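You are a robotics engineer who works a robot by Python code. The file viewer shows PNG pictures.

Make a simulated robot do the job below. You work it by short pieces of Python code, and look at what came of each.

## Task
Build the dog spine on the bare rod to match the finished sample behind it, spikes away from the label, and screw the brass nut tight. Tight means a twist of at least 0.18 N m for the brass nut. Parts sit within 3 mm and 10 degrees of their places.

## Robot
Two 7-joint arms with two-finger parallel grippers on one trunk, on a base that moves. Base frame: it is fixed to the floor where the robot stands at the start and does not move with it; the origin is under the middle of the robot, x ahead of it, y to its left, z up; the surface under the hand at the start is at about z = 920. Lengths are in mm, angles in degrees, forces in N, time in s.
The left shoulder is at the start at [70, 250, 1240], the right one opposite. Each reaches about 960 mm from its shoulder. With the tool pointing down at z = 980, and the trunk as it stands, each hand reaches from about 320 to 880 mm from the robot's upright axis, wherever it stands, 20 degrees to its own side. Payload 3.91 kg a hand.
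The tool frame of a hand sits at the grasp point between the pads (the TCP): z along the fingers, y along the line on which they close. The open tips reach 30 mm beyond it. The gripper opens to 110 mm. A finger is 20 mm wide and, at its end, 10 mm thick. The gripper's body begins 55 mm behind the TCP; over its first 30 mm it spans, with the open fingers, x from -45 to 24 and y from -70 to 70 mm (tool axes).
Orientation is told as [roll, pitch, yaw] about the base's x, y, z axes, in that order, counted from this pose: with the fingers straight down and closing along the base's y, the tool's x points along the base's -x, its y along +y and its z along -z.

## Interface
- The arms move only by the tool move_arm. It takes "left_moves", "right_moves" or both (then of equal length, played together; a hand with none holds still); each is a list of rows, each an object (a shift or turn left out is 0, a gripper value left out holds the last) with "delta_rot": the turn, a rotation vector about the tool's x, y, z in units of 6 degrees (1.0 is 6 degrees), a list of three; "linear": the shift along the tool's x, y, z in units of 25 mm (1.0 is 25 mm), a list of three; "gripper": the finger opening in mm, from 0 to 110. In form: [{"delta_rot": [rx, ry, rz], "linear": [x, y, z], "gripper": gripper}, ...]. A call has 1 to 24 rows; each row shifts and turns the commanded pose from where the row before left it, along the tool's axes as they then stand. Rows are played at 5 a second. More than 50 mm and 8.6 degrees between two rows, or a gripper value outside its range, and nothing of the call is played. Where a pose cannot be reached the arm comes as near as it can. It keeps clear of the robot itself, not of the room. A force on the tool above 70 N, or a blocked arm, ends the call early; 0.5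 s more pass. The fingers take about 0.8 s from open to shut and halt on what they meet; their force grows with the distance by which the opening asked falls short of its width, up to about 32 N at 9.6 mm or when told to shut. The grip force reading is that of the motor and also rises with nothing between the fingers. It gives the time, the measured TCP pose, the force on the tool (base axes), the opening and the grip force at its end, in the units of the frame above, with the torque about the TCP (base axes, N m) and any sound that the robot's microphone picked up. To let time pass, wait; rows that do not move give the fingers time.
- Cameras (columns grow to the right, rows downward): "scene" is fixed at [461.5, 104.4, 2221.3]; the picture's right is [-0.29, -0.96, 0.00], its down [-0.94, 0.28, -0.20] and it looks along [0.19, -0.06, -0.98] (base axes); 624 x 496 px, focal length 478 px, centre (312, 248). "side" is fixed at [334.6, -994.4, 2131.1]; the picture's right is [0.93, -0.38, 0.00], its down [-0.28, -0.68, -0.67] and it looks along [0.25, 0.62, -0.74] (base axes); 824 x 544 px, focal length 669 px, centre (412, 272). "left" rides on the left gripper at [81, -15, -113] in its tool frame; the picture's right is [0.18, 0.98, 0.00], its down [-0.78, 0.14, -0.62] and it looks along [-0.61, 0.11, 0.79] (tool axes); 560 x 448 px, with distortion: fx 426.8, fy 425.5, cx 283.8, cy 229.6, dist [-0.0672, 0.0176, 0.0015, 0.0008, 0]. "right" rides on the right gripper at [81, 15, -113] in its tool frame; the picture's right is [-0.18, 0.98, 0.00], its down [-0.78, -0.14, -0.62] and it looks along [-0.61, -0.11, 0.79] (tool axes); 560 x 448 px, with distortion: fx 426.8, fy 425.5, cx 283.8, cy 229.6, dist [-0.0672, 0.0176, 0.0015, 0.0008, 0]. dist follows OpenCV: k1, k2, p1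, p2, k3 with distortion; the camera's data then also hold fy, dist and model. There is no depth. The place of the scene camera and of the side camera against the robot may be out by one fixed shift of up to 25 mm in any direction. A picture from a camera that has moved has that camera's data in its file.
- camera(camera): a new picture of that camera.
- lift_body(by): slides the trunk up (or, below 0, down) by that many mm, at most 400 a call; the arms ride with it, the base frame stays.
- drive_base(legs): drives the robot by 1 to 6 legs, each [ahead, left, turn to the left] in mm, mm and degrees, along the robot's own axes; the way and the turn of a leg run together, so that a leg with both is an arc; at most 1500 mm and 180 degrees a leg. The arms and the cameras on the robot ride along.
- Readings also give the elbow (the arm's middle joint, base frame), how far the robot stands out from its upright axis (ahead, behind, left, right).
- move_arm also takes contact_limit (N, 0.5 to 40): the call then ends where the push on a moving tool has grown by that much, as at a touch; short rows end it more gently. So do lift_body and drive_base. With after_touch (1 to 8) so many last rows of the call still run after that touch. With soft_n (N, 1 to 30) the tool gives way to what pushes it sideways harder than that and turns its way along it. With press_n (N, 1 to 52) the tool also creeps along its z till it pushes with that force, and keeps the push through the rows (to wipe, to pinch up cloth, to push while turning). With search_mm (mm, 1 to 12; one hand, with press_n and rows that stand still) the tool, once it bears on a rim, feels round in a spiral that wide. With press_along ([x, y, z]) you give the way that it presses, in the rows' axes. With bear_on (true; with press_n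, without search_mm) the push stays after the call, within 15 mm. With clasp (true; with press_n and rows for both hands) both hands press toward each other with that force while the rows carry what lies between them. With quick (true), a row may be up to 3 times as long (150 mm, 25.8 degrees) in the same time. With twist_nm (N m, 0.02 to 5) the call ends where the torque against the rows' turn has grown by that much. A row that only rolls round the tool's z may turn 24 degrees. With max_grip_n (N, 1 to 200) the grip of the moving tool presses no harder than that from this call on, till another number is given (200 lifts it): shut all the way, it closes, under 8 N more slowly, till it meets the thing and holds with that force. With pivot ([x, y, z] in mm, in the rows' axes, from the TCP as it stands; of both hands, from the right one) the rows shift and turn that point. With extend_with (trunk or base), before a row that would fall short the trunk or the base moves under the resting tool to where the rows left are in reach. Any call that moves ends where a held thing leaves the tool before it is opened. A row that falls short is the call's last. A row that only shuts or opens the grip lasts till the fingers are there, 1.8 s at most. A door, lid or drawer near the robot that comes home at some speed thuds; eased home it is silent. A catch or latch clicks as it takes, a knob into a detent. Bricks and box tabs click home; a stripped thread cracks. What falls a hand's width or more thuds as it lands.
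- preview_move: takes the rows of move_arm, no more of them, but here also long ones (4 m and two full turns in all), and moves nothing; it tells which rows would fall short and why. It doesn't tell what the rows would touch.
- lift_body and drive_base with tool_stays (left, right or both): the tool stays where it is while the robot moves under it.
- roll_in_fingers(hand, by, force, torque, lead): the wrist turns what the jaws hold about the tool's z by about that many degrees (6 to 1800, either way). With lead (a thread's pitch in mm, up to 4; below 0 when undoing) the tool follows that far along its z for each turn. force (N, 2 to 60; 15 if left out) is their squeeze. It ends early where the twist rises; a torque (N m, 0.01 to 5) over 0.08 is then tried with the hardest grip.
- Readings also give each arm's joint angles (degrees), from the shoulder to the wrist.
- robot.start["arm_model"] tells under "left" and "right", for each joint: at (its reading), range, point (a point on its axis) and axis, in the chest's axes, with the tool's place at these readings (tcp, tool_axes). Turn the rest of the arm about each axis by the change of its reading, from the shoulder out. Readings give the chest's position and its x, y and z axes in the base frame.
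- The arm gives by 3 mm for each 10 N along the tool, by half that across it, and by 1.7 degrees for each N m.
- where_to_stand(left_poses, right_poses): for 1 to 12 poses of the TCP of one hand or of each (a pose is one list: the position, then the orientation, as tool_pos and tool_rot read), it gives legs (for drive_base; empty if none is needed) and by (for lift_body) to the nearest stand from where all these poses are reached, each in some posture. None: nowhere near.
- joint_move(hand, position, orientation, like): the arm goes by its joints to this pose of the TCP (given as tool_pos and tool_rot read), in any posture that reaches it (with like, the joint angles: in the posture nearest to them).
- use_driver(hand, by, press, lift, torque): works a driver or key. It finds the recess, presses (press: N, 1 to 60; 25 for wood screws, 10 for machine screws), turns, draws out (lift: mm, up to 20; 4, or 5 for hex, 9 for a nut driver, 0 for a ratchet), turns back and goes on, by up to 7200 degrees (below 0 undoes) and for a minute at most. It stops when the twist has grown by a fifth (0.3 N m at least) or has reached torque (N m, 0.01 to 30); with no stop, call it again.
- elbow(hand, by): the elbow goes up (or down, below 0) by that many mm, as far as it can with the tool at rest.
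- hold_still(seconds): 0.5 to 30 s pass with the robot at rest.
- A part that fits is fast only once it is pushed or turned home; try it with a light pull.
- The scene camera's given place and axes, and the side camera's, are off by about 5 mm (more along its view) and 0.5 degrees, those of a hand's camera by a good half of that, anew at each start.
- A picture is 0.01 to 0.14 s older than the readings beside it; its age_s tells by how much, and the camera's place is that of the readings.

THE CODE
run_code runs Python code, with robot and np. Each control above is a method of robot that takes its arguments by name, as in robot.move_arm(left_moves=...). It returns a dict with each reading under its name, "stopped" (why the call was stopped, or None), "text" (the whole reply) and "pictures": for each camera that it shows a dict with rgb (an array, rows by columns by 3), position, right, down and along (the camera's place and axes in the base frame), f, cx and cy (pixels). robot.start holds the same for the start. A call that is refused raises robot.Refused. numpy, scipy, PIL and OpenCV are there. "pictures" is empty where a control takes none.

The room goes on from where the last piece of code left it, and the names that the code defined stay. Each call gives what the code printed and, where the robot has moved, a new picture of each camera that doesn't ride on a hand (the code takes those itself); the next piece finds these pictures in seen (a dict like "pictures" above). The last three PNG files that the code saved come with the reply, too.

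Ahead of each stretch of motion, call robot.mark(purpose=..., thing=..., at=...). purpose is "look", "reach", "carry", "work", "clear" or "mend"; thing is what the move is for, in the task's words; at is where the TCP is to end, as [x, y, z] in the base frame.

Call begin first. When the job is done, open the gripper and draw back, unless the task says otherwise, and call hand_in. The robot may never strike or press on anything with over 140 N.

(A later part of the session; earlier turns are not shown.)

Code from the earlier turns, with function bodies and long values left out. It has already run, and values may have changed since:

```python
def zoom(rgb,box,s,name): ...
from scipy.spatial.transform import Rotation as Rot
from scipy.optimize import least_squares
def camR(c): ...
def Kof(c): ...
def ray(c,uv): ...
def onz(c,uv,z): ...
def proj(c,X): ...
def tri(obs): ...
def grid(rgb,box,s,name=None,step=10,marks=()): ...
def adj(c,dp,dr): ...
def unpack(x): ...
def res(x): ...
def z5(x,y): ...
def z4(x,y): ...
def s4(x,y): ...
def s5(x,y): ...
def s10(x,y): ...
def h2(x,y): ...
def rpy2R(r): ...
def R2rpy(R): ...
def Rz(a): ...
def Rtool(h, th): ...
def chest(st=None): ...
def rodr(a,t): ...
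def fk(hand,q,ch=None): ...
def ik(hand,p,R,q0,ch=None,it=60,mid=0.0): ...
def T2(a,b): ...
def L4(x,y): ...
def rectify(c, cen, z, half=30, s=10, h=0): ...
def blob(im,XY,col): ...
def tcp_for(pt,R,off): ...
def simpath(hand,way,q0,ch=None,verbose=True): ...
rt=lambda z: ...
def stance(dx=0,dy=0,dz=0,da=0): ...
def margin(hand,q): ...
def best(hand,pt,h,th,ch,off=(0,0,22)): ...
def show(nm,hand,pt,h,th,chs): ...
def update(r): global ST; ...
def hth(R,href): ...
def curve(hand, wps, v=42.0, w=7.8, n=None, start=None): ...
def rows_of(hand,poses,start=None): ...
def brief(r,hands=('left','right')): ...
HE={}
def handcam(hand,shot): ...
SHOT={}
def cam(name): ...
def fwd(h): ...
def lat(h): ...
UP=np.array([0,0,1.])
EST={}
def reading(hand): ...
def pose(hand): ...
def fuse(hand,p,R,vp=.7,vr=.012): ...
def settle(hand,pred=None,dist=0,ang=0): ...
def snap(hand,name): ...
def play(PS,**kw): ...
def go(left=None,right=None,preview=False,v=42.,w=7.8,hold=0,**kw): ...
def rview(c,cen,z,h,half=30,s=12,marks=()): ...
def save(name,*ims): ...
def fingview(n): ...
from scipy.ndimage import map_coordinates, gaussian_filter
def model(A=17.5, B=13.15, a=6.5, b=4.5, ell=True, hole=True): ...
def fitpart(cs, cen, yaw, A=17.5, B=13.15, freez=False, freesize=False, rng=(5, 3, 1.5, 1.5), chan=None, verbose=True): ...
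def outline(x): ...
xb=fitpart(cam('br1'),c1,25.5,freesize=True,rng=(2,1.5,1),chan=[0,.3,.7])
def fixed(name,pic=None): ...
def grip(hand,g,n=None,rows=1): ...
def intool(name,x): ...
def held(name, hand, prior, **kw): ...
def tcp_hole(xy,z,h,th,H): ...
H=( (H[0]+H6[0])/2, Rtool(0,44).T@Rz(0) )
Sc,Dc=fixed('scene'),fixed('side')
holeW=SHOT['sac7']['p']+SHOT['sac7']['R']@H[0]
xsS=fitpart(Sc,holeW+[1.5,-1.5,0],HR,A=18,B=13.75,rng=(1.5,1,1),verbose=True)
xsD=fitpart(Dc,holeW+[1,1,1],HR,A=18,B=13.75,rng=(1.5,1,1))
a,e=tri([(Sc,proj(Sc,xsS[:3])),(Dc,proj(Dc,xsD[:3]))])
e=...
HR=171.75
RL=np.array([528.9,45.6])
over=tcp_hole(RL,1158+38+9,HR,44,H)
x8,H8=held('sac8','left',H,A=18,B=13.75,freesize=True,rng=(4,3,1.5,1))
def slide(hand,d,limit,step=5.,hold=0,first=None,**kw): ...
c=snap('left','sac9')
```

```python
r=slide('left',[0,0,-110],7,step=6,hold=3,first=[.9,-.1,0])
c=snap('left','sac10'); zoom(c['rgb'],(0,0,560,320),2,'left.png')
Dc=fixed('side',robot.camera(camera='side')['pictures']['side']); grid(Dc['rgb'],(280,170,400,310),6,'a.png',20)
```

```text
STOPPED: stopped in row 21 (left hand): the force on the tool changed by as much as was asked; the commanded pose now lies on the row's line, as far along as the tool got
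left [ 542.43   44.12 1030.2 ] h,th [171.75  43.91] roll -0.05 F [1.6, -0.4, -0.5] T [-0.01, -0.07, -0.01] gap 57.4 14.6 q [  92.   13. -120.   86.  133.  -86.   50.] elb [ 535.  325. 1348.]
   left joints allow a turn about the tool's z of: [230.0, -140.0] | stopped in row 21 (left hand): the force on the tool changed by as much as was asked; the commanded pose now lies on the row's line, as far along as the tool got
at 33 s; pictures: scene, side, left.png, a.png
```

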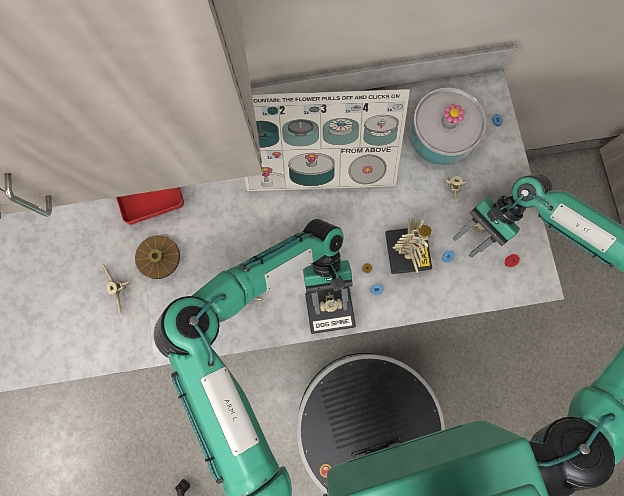

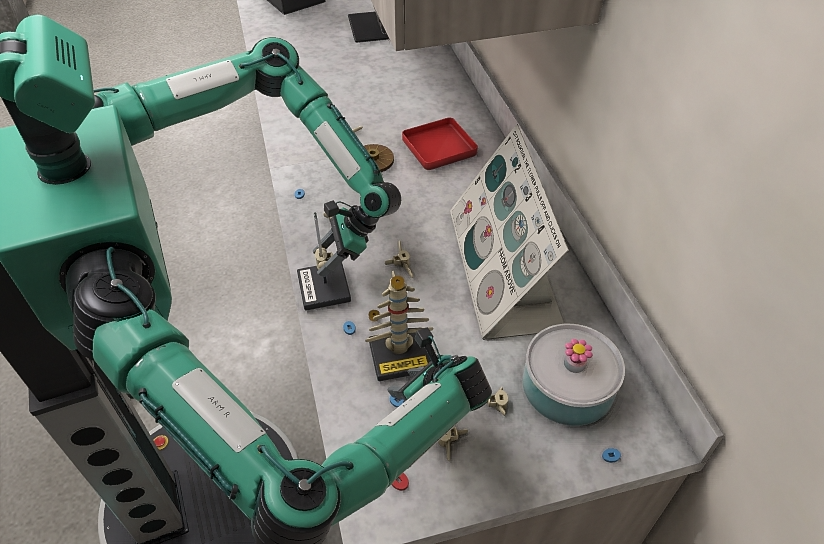

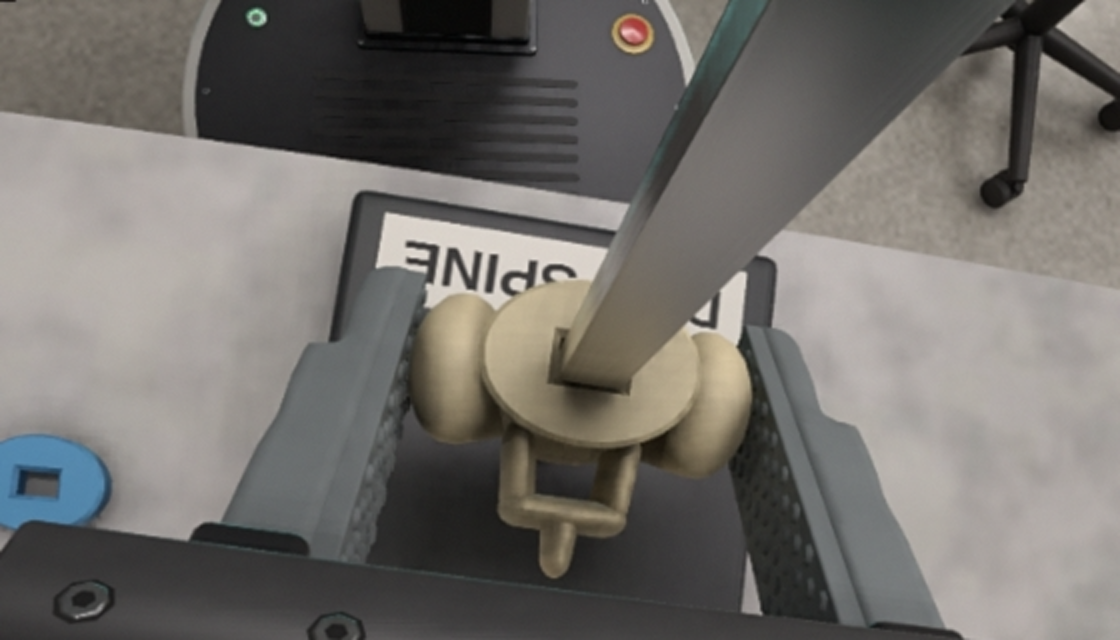

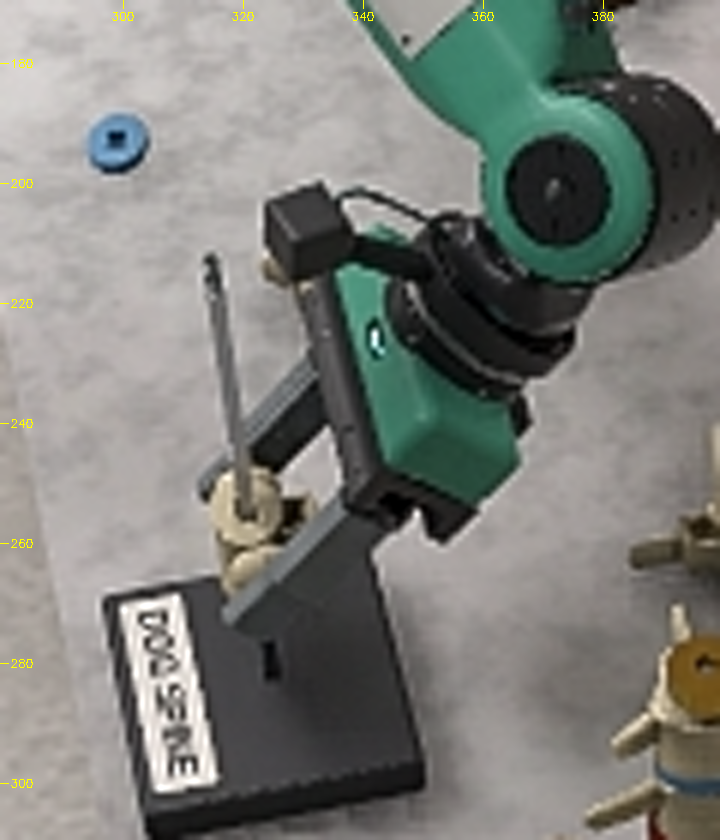

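```python
r=slide('left',[0,0,-64],9,step=4,first=[.6,-.1,0])
c=snap('left','sac11'); zoom(c['rgb'],(0,0,560,320),2,'left.png')
print(pose('left')[0]+pose('left')[1]@H[0])
Dc=fixed('side',robot.camera(camera='side')['pictures']['side']); grid(Dc['rgb'],(280,190,400,320),6,'a.png',20)
```

```text
STOPPED: stopped in row 16 (left hand): the force on the tool changed by as much as was asked; the commanded pose now lies on the row's line, as far along as the tool got
left [542.27  44.02 973.2 ] h,th [171.75  43.91] roll -0.05 F [-0.8, 0.8, -1.4] T [0.03, 0.0, 0.02] gap 57.4 14.6 q [  87.   11. -122.   81.  130.  -84.   48.] elb [ 539.  310. 1314.]
   left joints allow a turn about the tool's z of: [230.0, -140.0] | stopped in row 16 (left hand): the force on the tool changed by as much as was asked; the commanded pose now lies on the row's line, as far along as the tool got
[529.73  45.93 973.68]
at 36 s; pictures: scene, side, left.png, a.png
```

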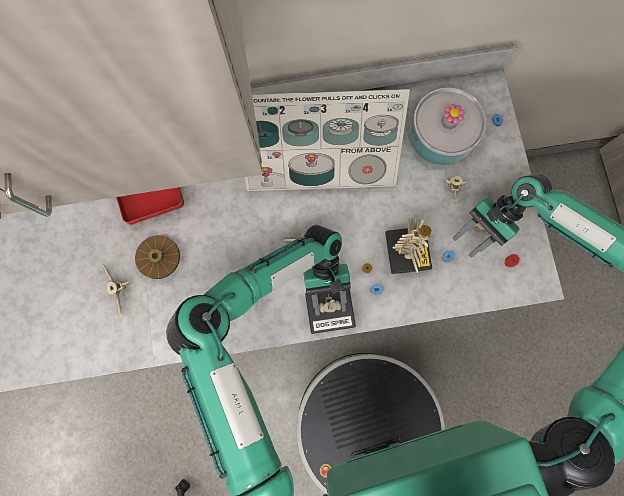

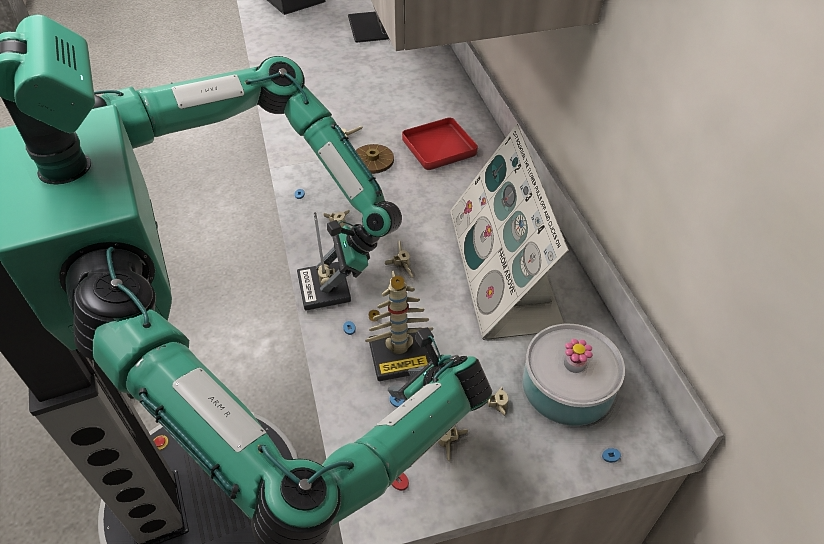

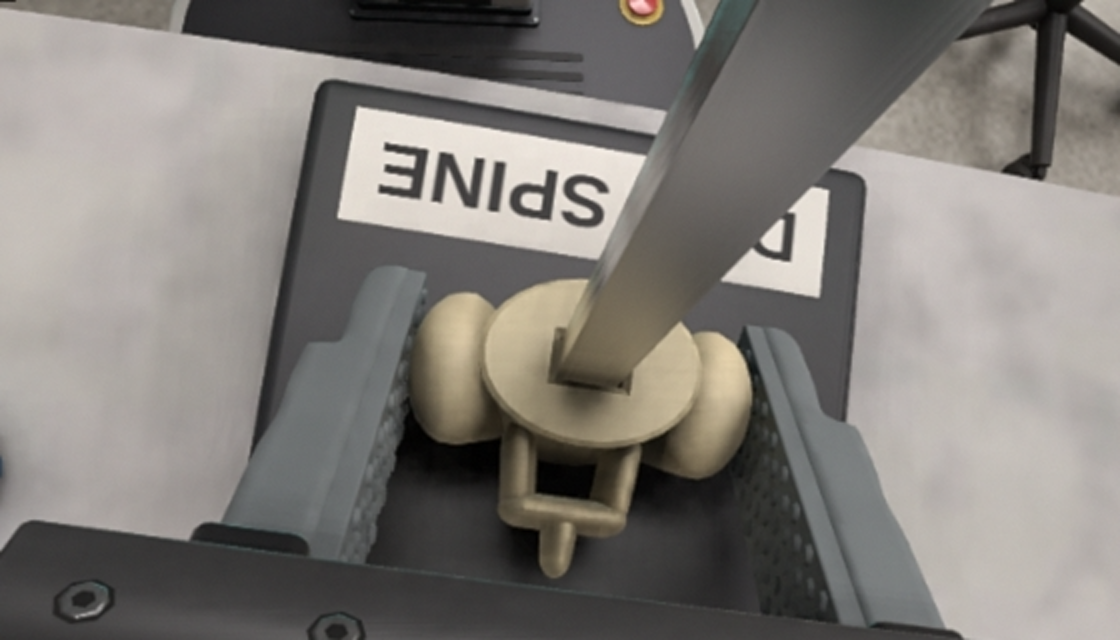

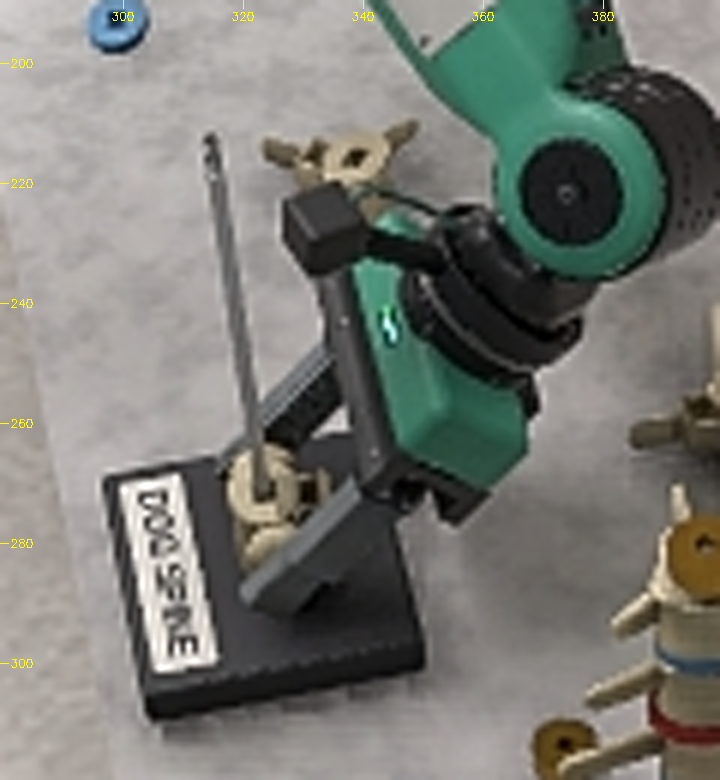

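```python
RLb=np.array([529.9,45.8]); ZTOP=973.3
p,R=pose('left')
robot.mark(purpose='clear',thing='sacrum',at=(p-55*fwd(HR)+55*UP).tolist())
r=grip('left',76)
r=go([(p-55*fwd(HR)+55*UP,HR,44,None)],v=30)
def corner_tcp(pt,h,th): return tcp_for(pt,Rtool(h,th),[-10,0,30])
hV=96.4
v1pre=corner_tcp(np.array([749,590,932.])+62*UP-12*fwd(hV),hV,44)
hB=xb[3]+90
b2=corner_tcp(np.r_[xb[:2],935],hB,44)
WL=[([650,230,1045],150,44,66),(v1pre,hV,44,56)]
WR=[(b2,hB,44,None)]
go(WL,WR,preview=True)
robot.mark(purpose='reach',thing='blue disc and longest vertebra',at=b2.tolist())
r=go(WL,WR)
c=snap('right','br2'); zoom(c['rgb'],(0,0,560,320),2,'right.png')
cl=snap('left','v1a'); zoom(cl['rgb'],(0,0,560,320),2,'left.png')
BL=[0,.3,.7]
xb2=fitpart(c,xb[:3],xb[3],A=17.05,B=12.7,freesize=True,rng=(5,3,1.5,1),chan=BL)
xb12=fitpart([cam('br1'),c],xb2[:3],xb[3],A=17.05,B=12.7,freesize=True,freez=True,rng=(3,1.5,1),chan=BL)
save('a.png',rview(c,xb2,xb2[2],hB,30,10,outline(xb2)),rview(cl,[749,590],942,hV,30,10,[[749,590]]))
```

```text
left [542.29  44.34 973.49] h,th [171.75  43.91] roll -0.05 F [-0.5, 0.5, 0.4] T [0.01, 0.02, -0.06] gap 75.9 0.0 q [  87.   11. -122.   81.  130.  -84.   48.] elb [ 539.  310. 1314.]
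   left joints allow a turn about the tool's z of: [230.0, -140.0]
   left reading-plan [ 0.78  1.05 -1.29] [-0.1  -0.19 -0.08]
left [ 596.99   36.81 1028.05] h,th [171.72  43.94] roll -0.02 F [0.5, 0.0, -0.6] T [0.01, 0.0, -0.02] gap 75.9 0.1 q [  90.    9. -119.   72.  133.  -92.   44.] elb [ 542.  294. 1336.]
   left joints allow a turn about the tool's z of: [220.0, -140.0]
rows 15
every row is in reach
   left reading-plan [-1.36  0.89 -3.63] [-0.39 -0.12  0.03]
   right reading-plan [ 0.02 -0.27  2.27] [ 0.03 -0.06  0.2 ]
left [ 751.16  564.97 1020.66] h,th [96.42 43.73] roll 0.05 F [0.2, -0.4, -0.1] T [0.02, -0.03, -0.03] gap 56.2 0.0 q [  91.   44. -123.   66.   66.  -84.  -53.] elb [ 445.  517. 1335.]
right [ 576.69 -318.33  964.43] h,th [115.31  44.  ] roll 0.03 F [0.7, -0.1, 0.6] T [-0.02, 0.02, 0.03] gap 45.9 0.2 q [  64.   62.  -91.   91.  -56.   69. -103.] elb [ 330. -596. 1256.]
   left joints allow a turn about the tool's z of: [120.0, -230.0] | right joints allow a turn about the tool's z of: [290.0, -70.0]
fit [ 570.96 -306.14  922.     25.14   17.19   12.89    6.64    4.61] median resid 0.10
fit [ 571.6  -306.66  925.9    25.1    16.8    12.58    6.52    4.52] median resid 0.11
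at 42 s; pictures: scene, side, right.png, left.png, a.png
```

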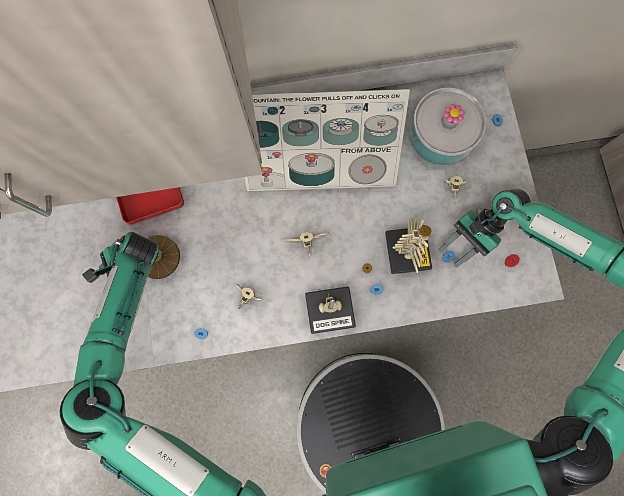

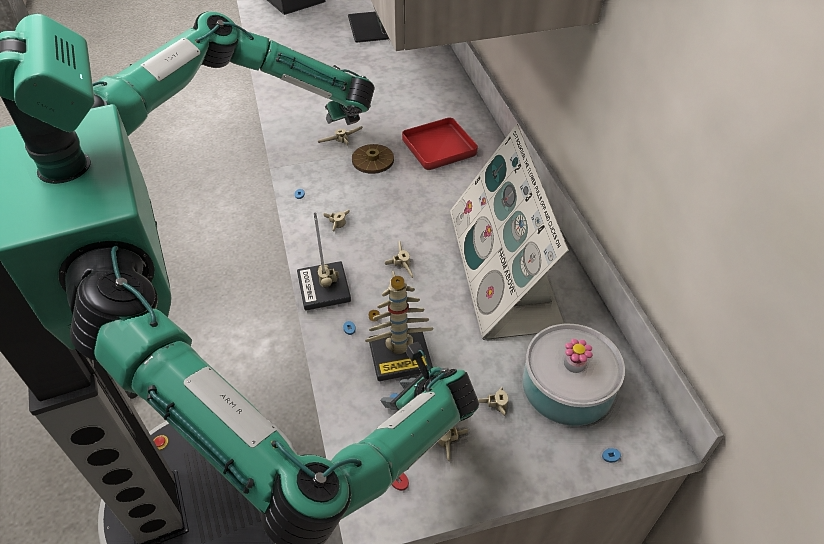

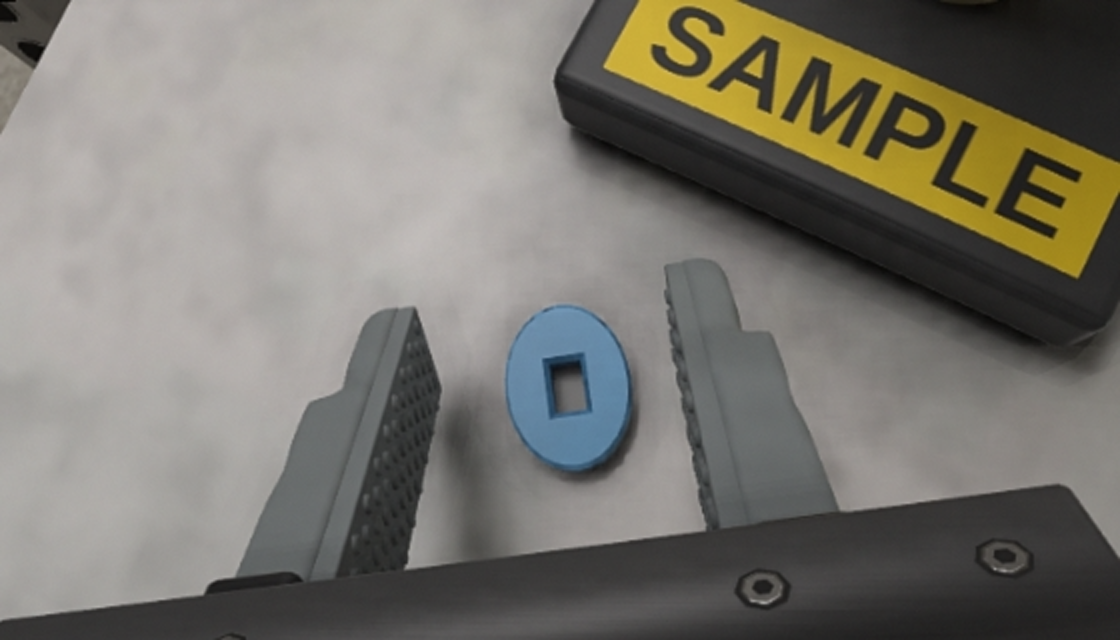

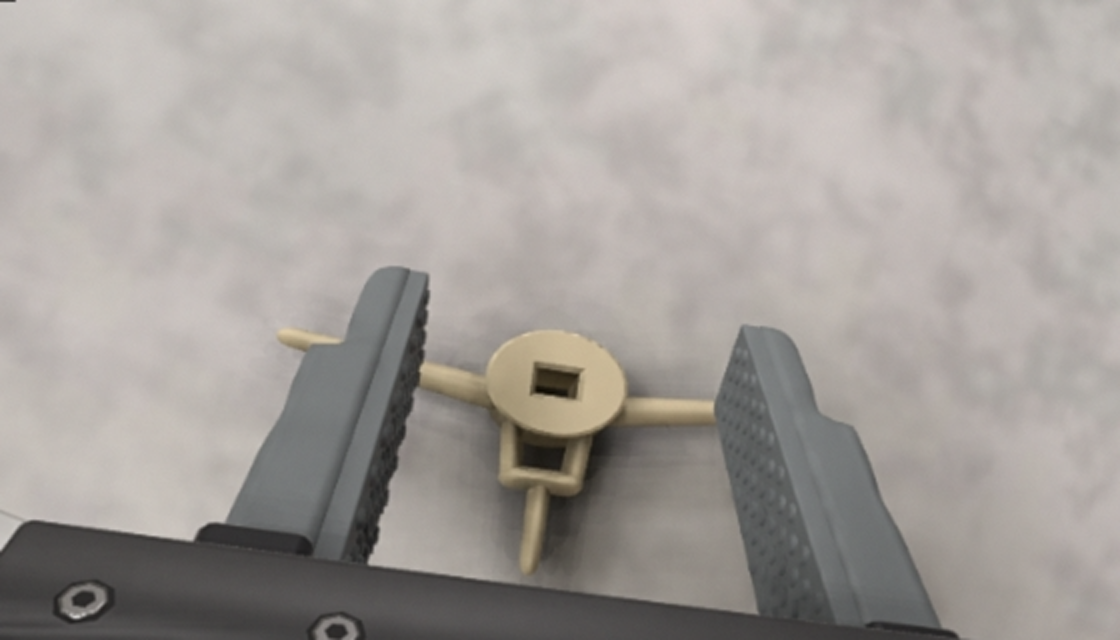

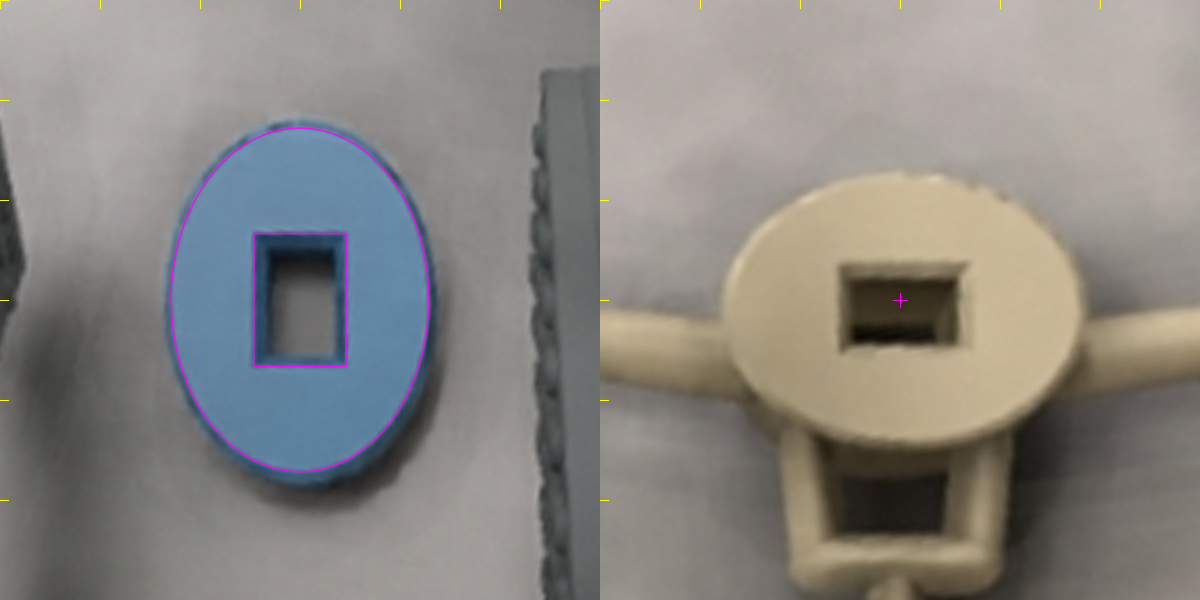

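```python
def corner(hand): p,R=pose(hand); return p+R@np.array([-10,0,30.])
robot.mark(purpose='reach',thing='blue disc',at=corner_tcp([571.1,-306.3,917],hB,44).tolist())
cn=corner('right'); print(cn)
r=slide('right',[0,0,-24],3,step=2,first=np.r_[np.array([571.1,-306.3])-cn[:2],0])
print(corner('right'))
c=snap('right','br3'); print(corner('right'))
xb3=fitpart(c,xb2[:3],xb[3],A=17.05,B=12.7,freesize=True,rng=(5,3,1.5,1),chan=BL)
xb23=fitpart([cam('br1'),cam('br2'),c],xb2[:3],xb[3],A=17.05,B=12.7,freesize=True,freez=True,rng=(3,1.5,1),chan=BL)
p,R=pose('right')
save('a.png',rview(c,xb3,xb3[2],hB,35,10,outline(xb3)))
Dc=fixed('side',robot.camera(camera='side')['pictures']['side']); grid(Dc['rgb'],(370,370,440,430),10,'b.png',20)
```

```text
[ 570.83 -306.15  935.76]
STOPPED: stopped in row 10 (right hand): the force on the tool changed by as much as was asked; the commanded pose now lies on the row's line, as far along as the tool got
right [ 576.92 -318.64  949.3 ] h,th [115.31  44.  ] roll 0.03 F [0.4, 0.5, 0.3] T [-0.01, 0.01, 0.0] gap 45.9 0.0 q [  63.   61.  -91.   89.  -56.   69. -104.] elb [ 333. -593. 1244.]
   right joints allow a turn about the tool's z of: [300.0, -70.0] | stopped in row 10 (right hand): the force on the tool changed by as much as was asked; the commanded pose now lies on the row's line, as far along as the tool got
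[ 571.1  -306.3   920.77]
[ 571.29 -306.94  920.53]
fit [ 570.89 -306.07  922.     25.1    17.3    12.95    6.67    4.65] median resid 0.10
fit [ 571.63 -306.67  925.92   25.13   16.84   12.61    6.52    4.53] median resid 0.10
at 45 s; pictures: scene, side, a.png, b.png
```

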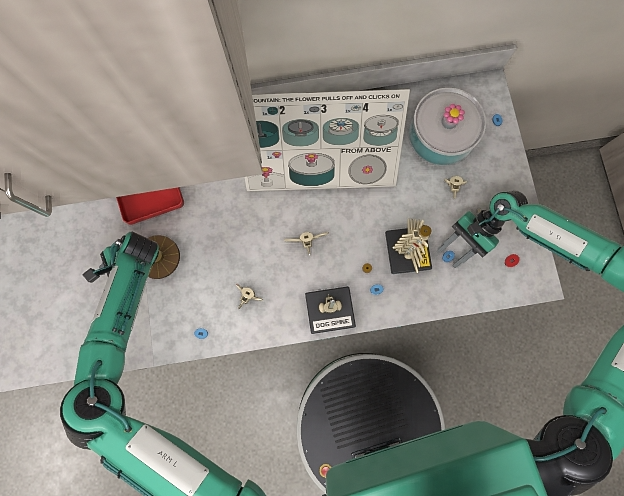

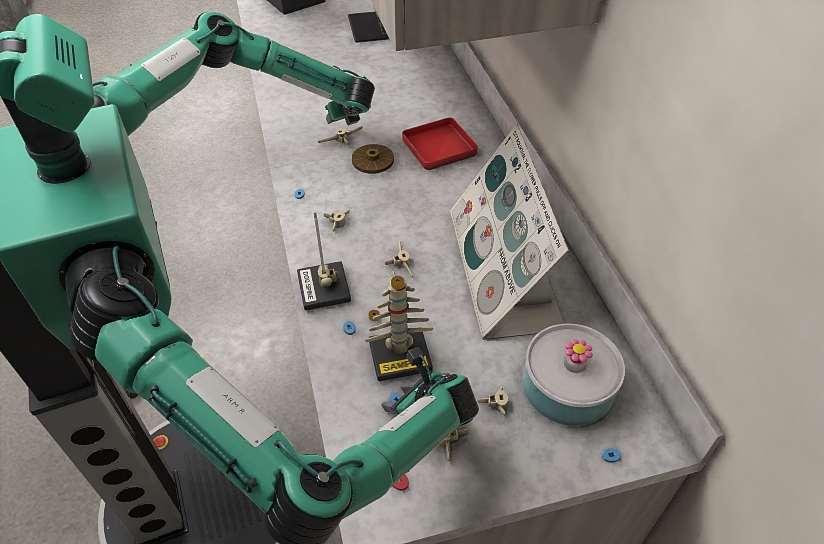

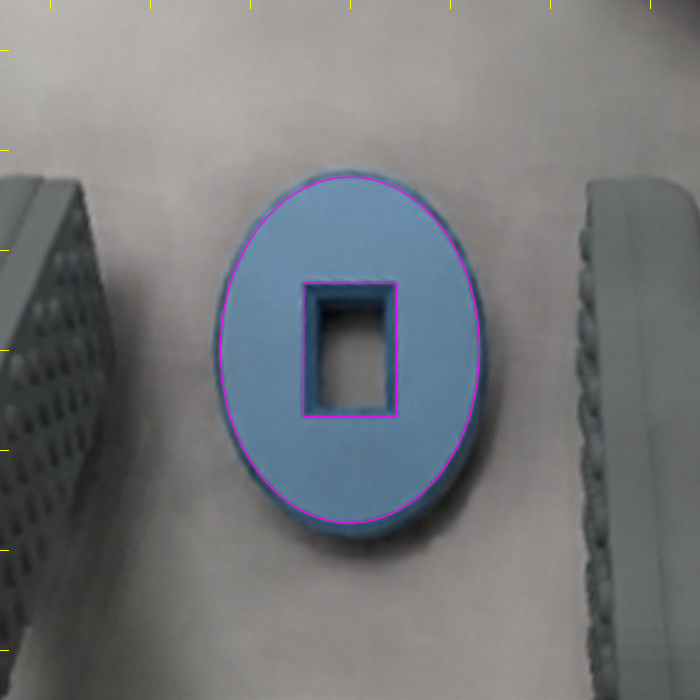

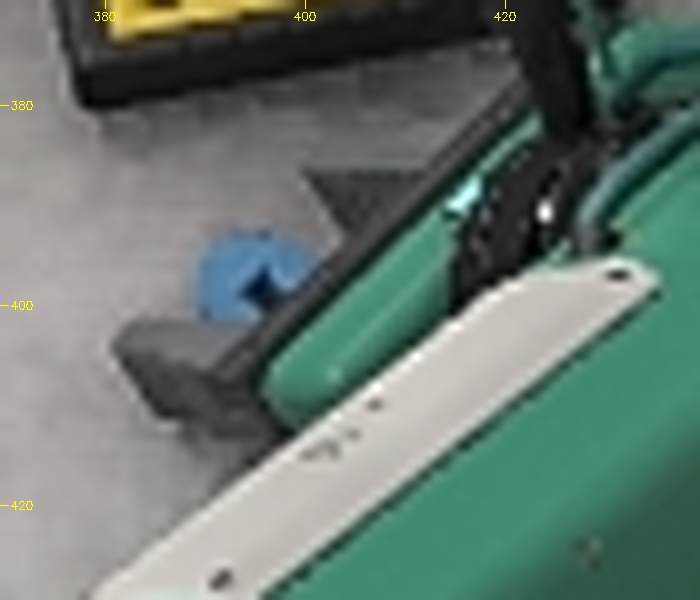

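```python
DA,DB=16.85,12.62
r=grip('right',0,14)
c=snap('right','br4'); xb4,HB=held('br4','right',intool('br3',xb23),A=DA,B=DB,freez=True,rng=(4,3,1.5,1),chan=BL); print(HB[0])
p,R=pose('right')
robot.mark(purpose='carry',thing='blue disc',at=[532,32,1010])
r=go(None,[(p+40*UP-6*fwd(hB),hB,44,None)],v=20)
c=snap('right','br5'); xb5,HB5=held('br5','right',HB,A=DA,B=DB,freez=True,rng=(4,3,1.5,1),chan=BL); print(HB5[0])
save('a.png',rview(cam('br4'),xb4,xb4[2],hB,30,10,outline(xb4)),rview(c,xb5,xb5[2],hB,30,10,outline(xb5)))
```

```text
right [ 577.12 -319.28  949.06] h,th [115.31  44.  ] roll 0.03 F [0.5, -1.1, 1.7] T [0.01, 0.08, 0.03] gap 25.7 12.2 q [  63.   61.  -91.   89.  -56.   69. -104.] elb [ 333. -593. 1244.]
   right joints allow a turn about the tool's z of: [300.0, -70.0]
fit [ 571.3  -307.4   925.91   25.1    16.85   12.62    6.51    4.52] median resid 0.10
[-6.35 -0.15 25.93]
   right reading-plan [1.56 0.32 0.23] [-0.09 -0.04  0.07]
right [ 580.12 -324.85  989.03] h,th [115.25  43.97] roll 0.00 F [-0.5, -0.1, -0.6] T [-0.02, 0.02, 0.02] gap 25.7 11.5 q [  66.   64.  -89.   92.  -55.   72. -102.] elb [ 321. -598. 1262.]
   right joints allow a turn about the tool's z of: [290.0, -70.0]
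fit [ 574.3  -312.52  965.58   25.11   16.85   12.62    6.52    4.53] median resid 0.10
[-6.55 -0.17 26.24]
at 48 s; pictures: scene, side, a.png
```

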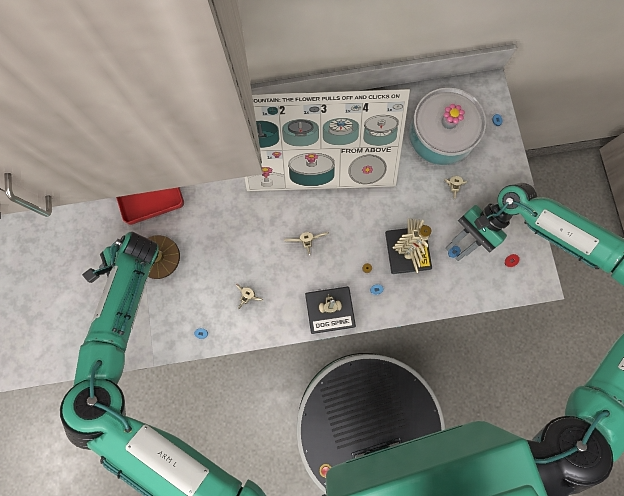

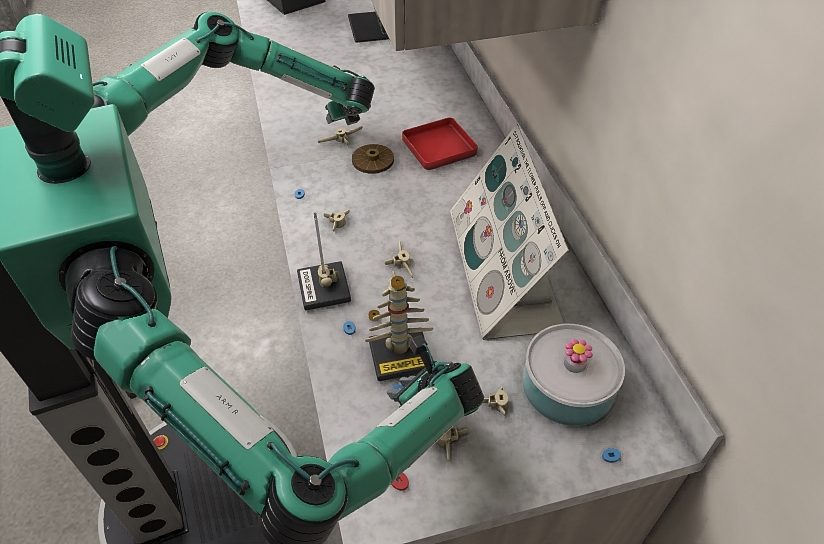

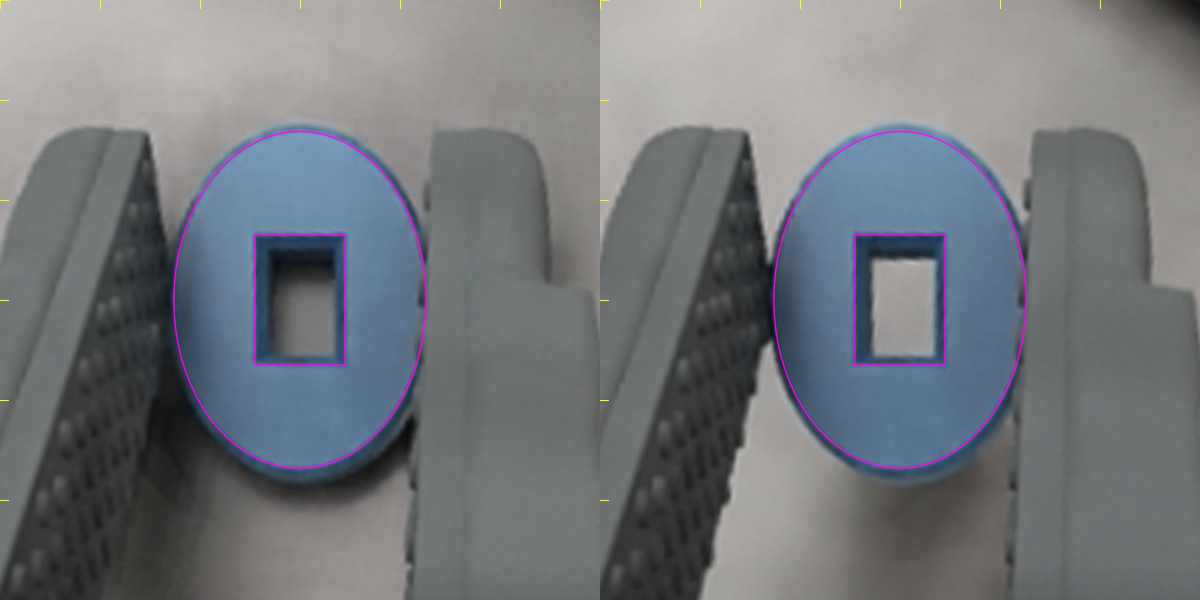

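```python
HB=HB5; hR=81.75
RR_=np.array([530.3,45.0]); ZT=1162.
def hover(hand,rod,h,th,H,dz):
    # hole dz above the tip, on the line from the camera to the tip
    v=Rtool(h,th)@(HE[hand]['position']-H[0]); return tcp_for(np.r_[rod,ZT]+v*dz/v[2],Rtool(h,th),H[0])
hov=hover('right',RR_,hR,44,HB,18); print(hov)
WR=[([520,-290,1120],103,44,None),([505,-130,1215],87,44,None),(hov,hR,44,None)]
go(None,WR,preview=True)
r=go(None,WR)
c=snap('right','br6'); xb6,HB6=held('br6','right',HB,A=DA,B=DB,freez=True,rng=(3,1.5,1),chan=BL); print(HB6[0])
zoom(c['rgb'],(0,0,560,320),2,'right.png')
save('a.png',rview(c,RR_,ZT,hR,16,22,[RR_]))
```

```text
[ 530.01   27.33 1203.43]
rows 14
every row is in reach
   right reading-plan [1.89 3.07 2.57] [-0.2   0.03 -0.05]
right [ 530.91   28.79 1204.65] h,th [81.72 43.87] roll -0.00 F [-0.1, 0.6, 0.4] T [0.0, 0.02, -0.01] gap 25.7 11.9 q [ 89.  36. -88. 125. -97.  48.  10.] elb [ 481. -470. 1337.]
   right joints allow a turn about the tool's z of: [160.0, -180.0]
fit [ 532.75   41.98 1181.36   -8.3    16.85   12.62    6.52    4.53] median resid 0.10
[-6.74 -0.26 26.39]
at 52 s; pictures: scene, side, right.png, a.png
```

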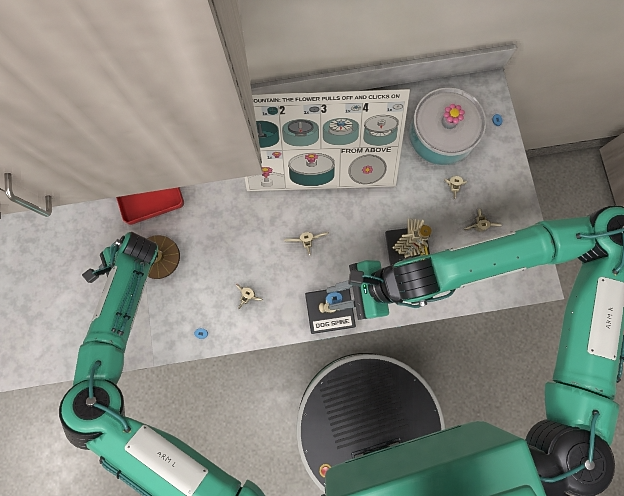

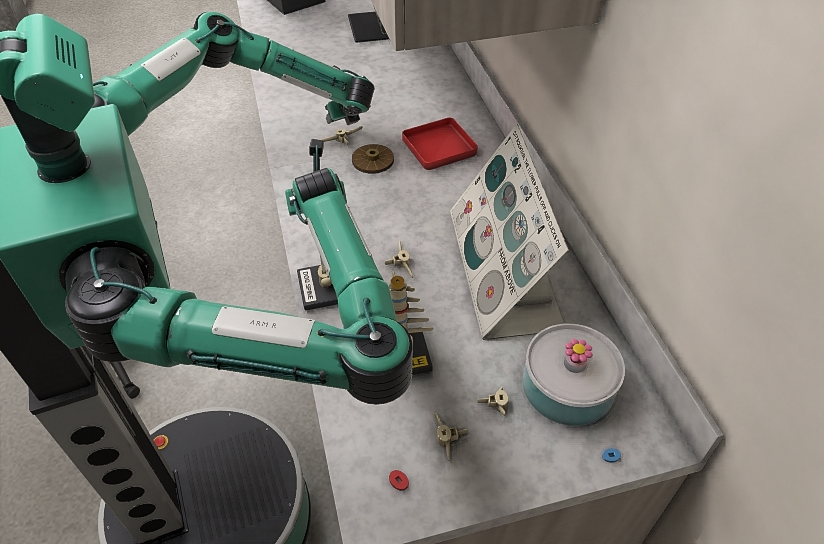

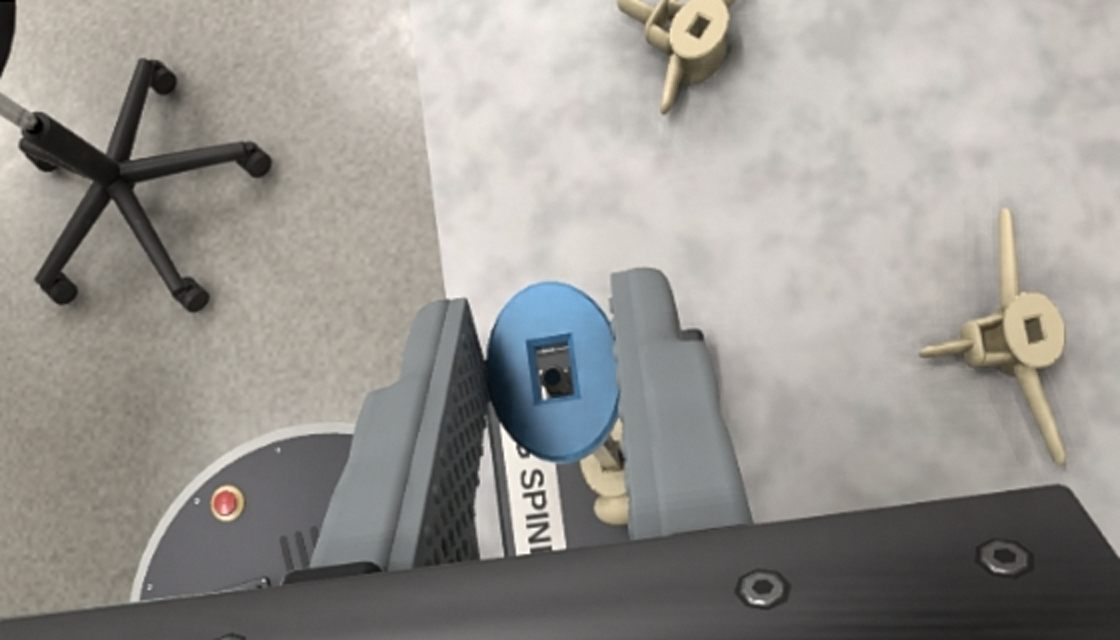

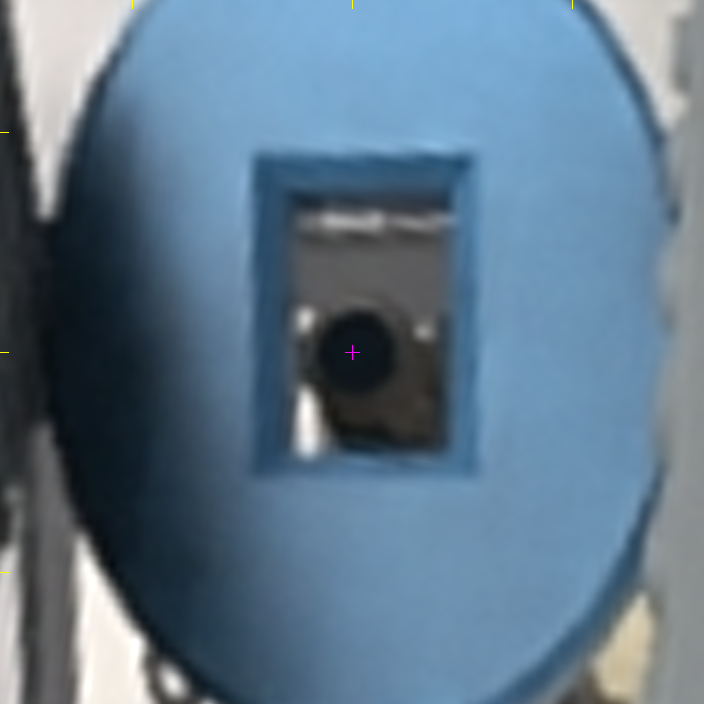

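```python
HB=HB6; rod=RR_-.15*lat(hR)[:2]
def holepos(hand,H): p,R=pose(hand); return p+R@H[0]
hp=holepos('right',HB)
r=slide('right',[0,0,-64],5,step=4,hold=3,first=np.r_[rod-hp[:2],0])
print(holepos('right',HB))
c=snap('right','br7'); hp=holepos('right',HB); save('a.png',rview(c,hp,hp[2],hR,25,14,[hp]))
```

```text
STOPPED: stopped in row 10 (right hand): the force on the tool changed by as much as was asked; the commanded pose now lies on the row's line, as far along as the tool got
right [ 528.77   31.65 1172.8 ] h,th [81.72 43.87] roll -0.00 F [-0.1, -0.3, 0.8] T [-0.01, -0.01, 0.0] gap 26.1 12.7 q [  86.   36.  -91.  126. -102.   46.   11.] elb [ 481. -470. 1317.]
   right joints allow a turn about the tool's z of: [170.0, -260.0] | stopped in row 10 (right hand): the force on the tool changed by as much as was asked; the commanded pose now lies on the row's line, as far along as the tool got
[ 530.45   44.98 1149.1 ]
at 54 s; pictures: scene, side, a.png
```

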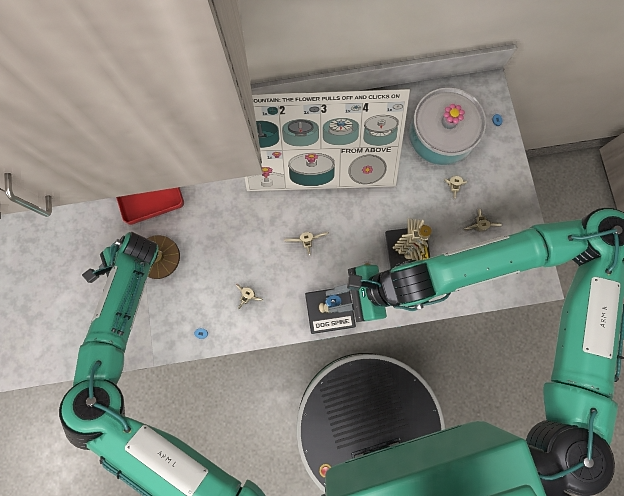

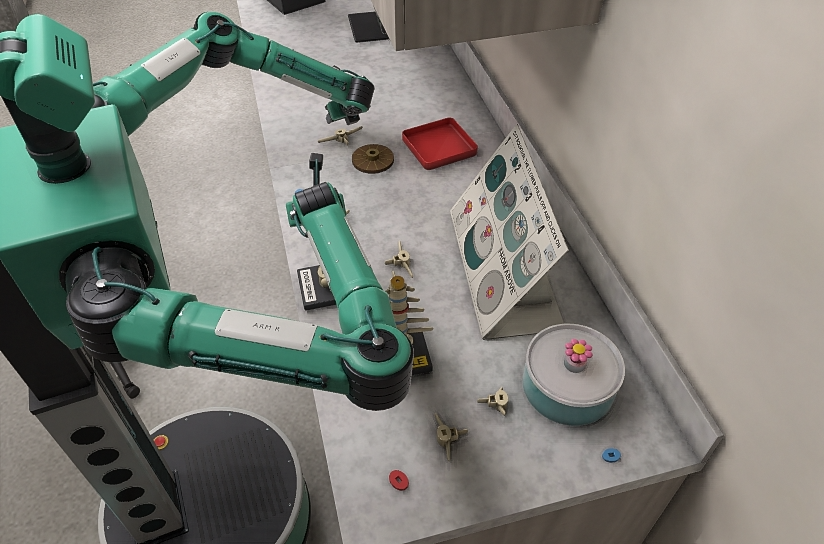

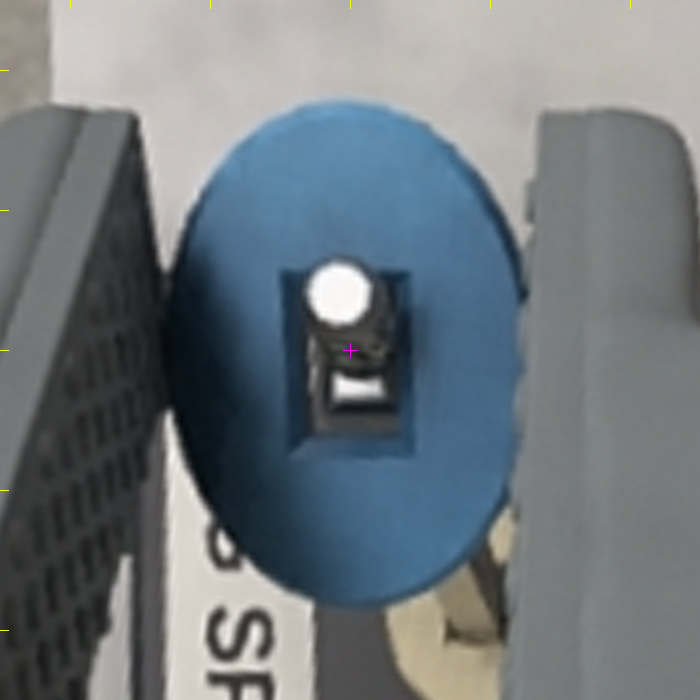

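```python
def fit6(c,cen,R0,A,B,chan,rng=(4,2,1.5,1),ell=True,hole=True):
    g=gaussian_filter(c['rgb'].astype(float)@np.array(chan),.5); x=np.zeros(6); M,Nn=model(A,B,6.52,4.53,ell,hole)
    def X(x,M): return M@(R0@Rot.from_rotvec(np.radians(x[3:])).as_matrix()).T+cen+x[:3]
    for r_ in rng:
        uv=proj(c,X(x,M)); n=proj(c,X(x,M+.1*Nn))-uv; n/=np.linalg.norm(n,axis=1,keepdims=True)
        t=np.arange(-r_-.5,r_+.51,.1); q=uv[:,None]+t[None,:,None]*n[:,None]
        v=map_coordinates(g,[q[...,1],q[...,0]],order=3); d=-(v[:,10:]-v[:,:-10]); k=np.argmax(d,1); w=np.clip(d.max(1)/12,0,1); w[(k==0)|(k==d.shape[1]-1)]*=.1
        o=uv+t[5:-5][k][:,None]*n
        f=lambda y:((proj(c,X(y,M))-o)*n).sum(1)*w
        x=least_squares(lambda y:np.r_[f(y),y/60],x,loss='cauchy',f_scale=.3).x
    print('fit6',x,np.median(np.abs(f(x))).round(2)); return x,proj(c,X(x,M))
for n in ('br5','br6','br7'):
    s=SHOT[n]; x,uv=fit6(cam(n),s['p']+s['R']@HB[0],s['R']@HB[1],DA,DB,BL)
save('a.png',grid(SHOT['br6']['rgb'],(232,132,322,240),8),grid(SHOT['br7']['rgb'],(232,132,322,240),8))
```

```text
fit6 [ 0.1   0.02  0.5  -0.24 -1.67  0.24] 0.09
fit6 [-0.   -0.06  0.24 -0.06 -2.48  0.46] 0.1
fit6 [-0.03 -1.53  2.41 18.57 -6.53 -1.54] 0.1
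at 54 s; pictures: a.png
```

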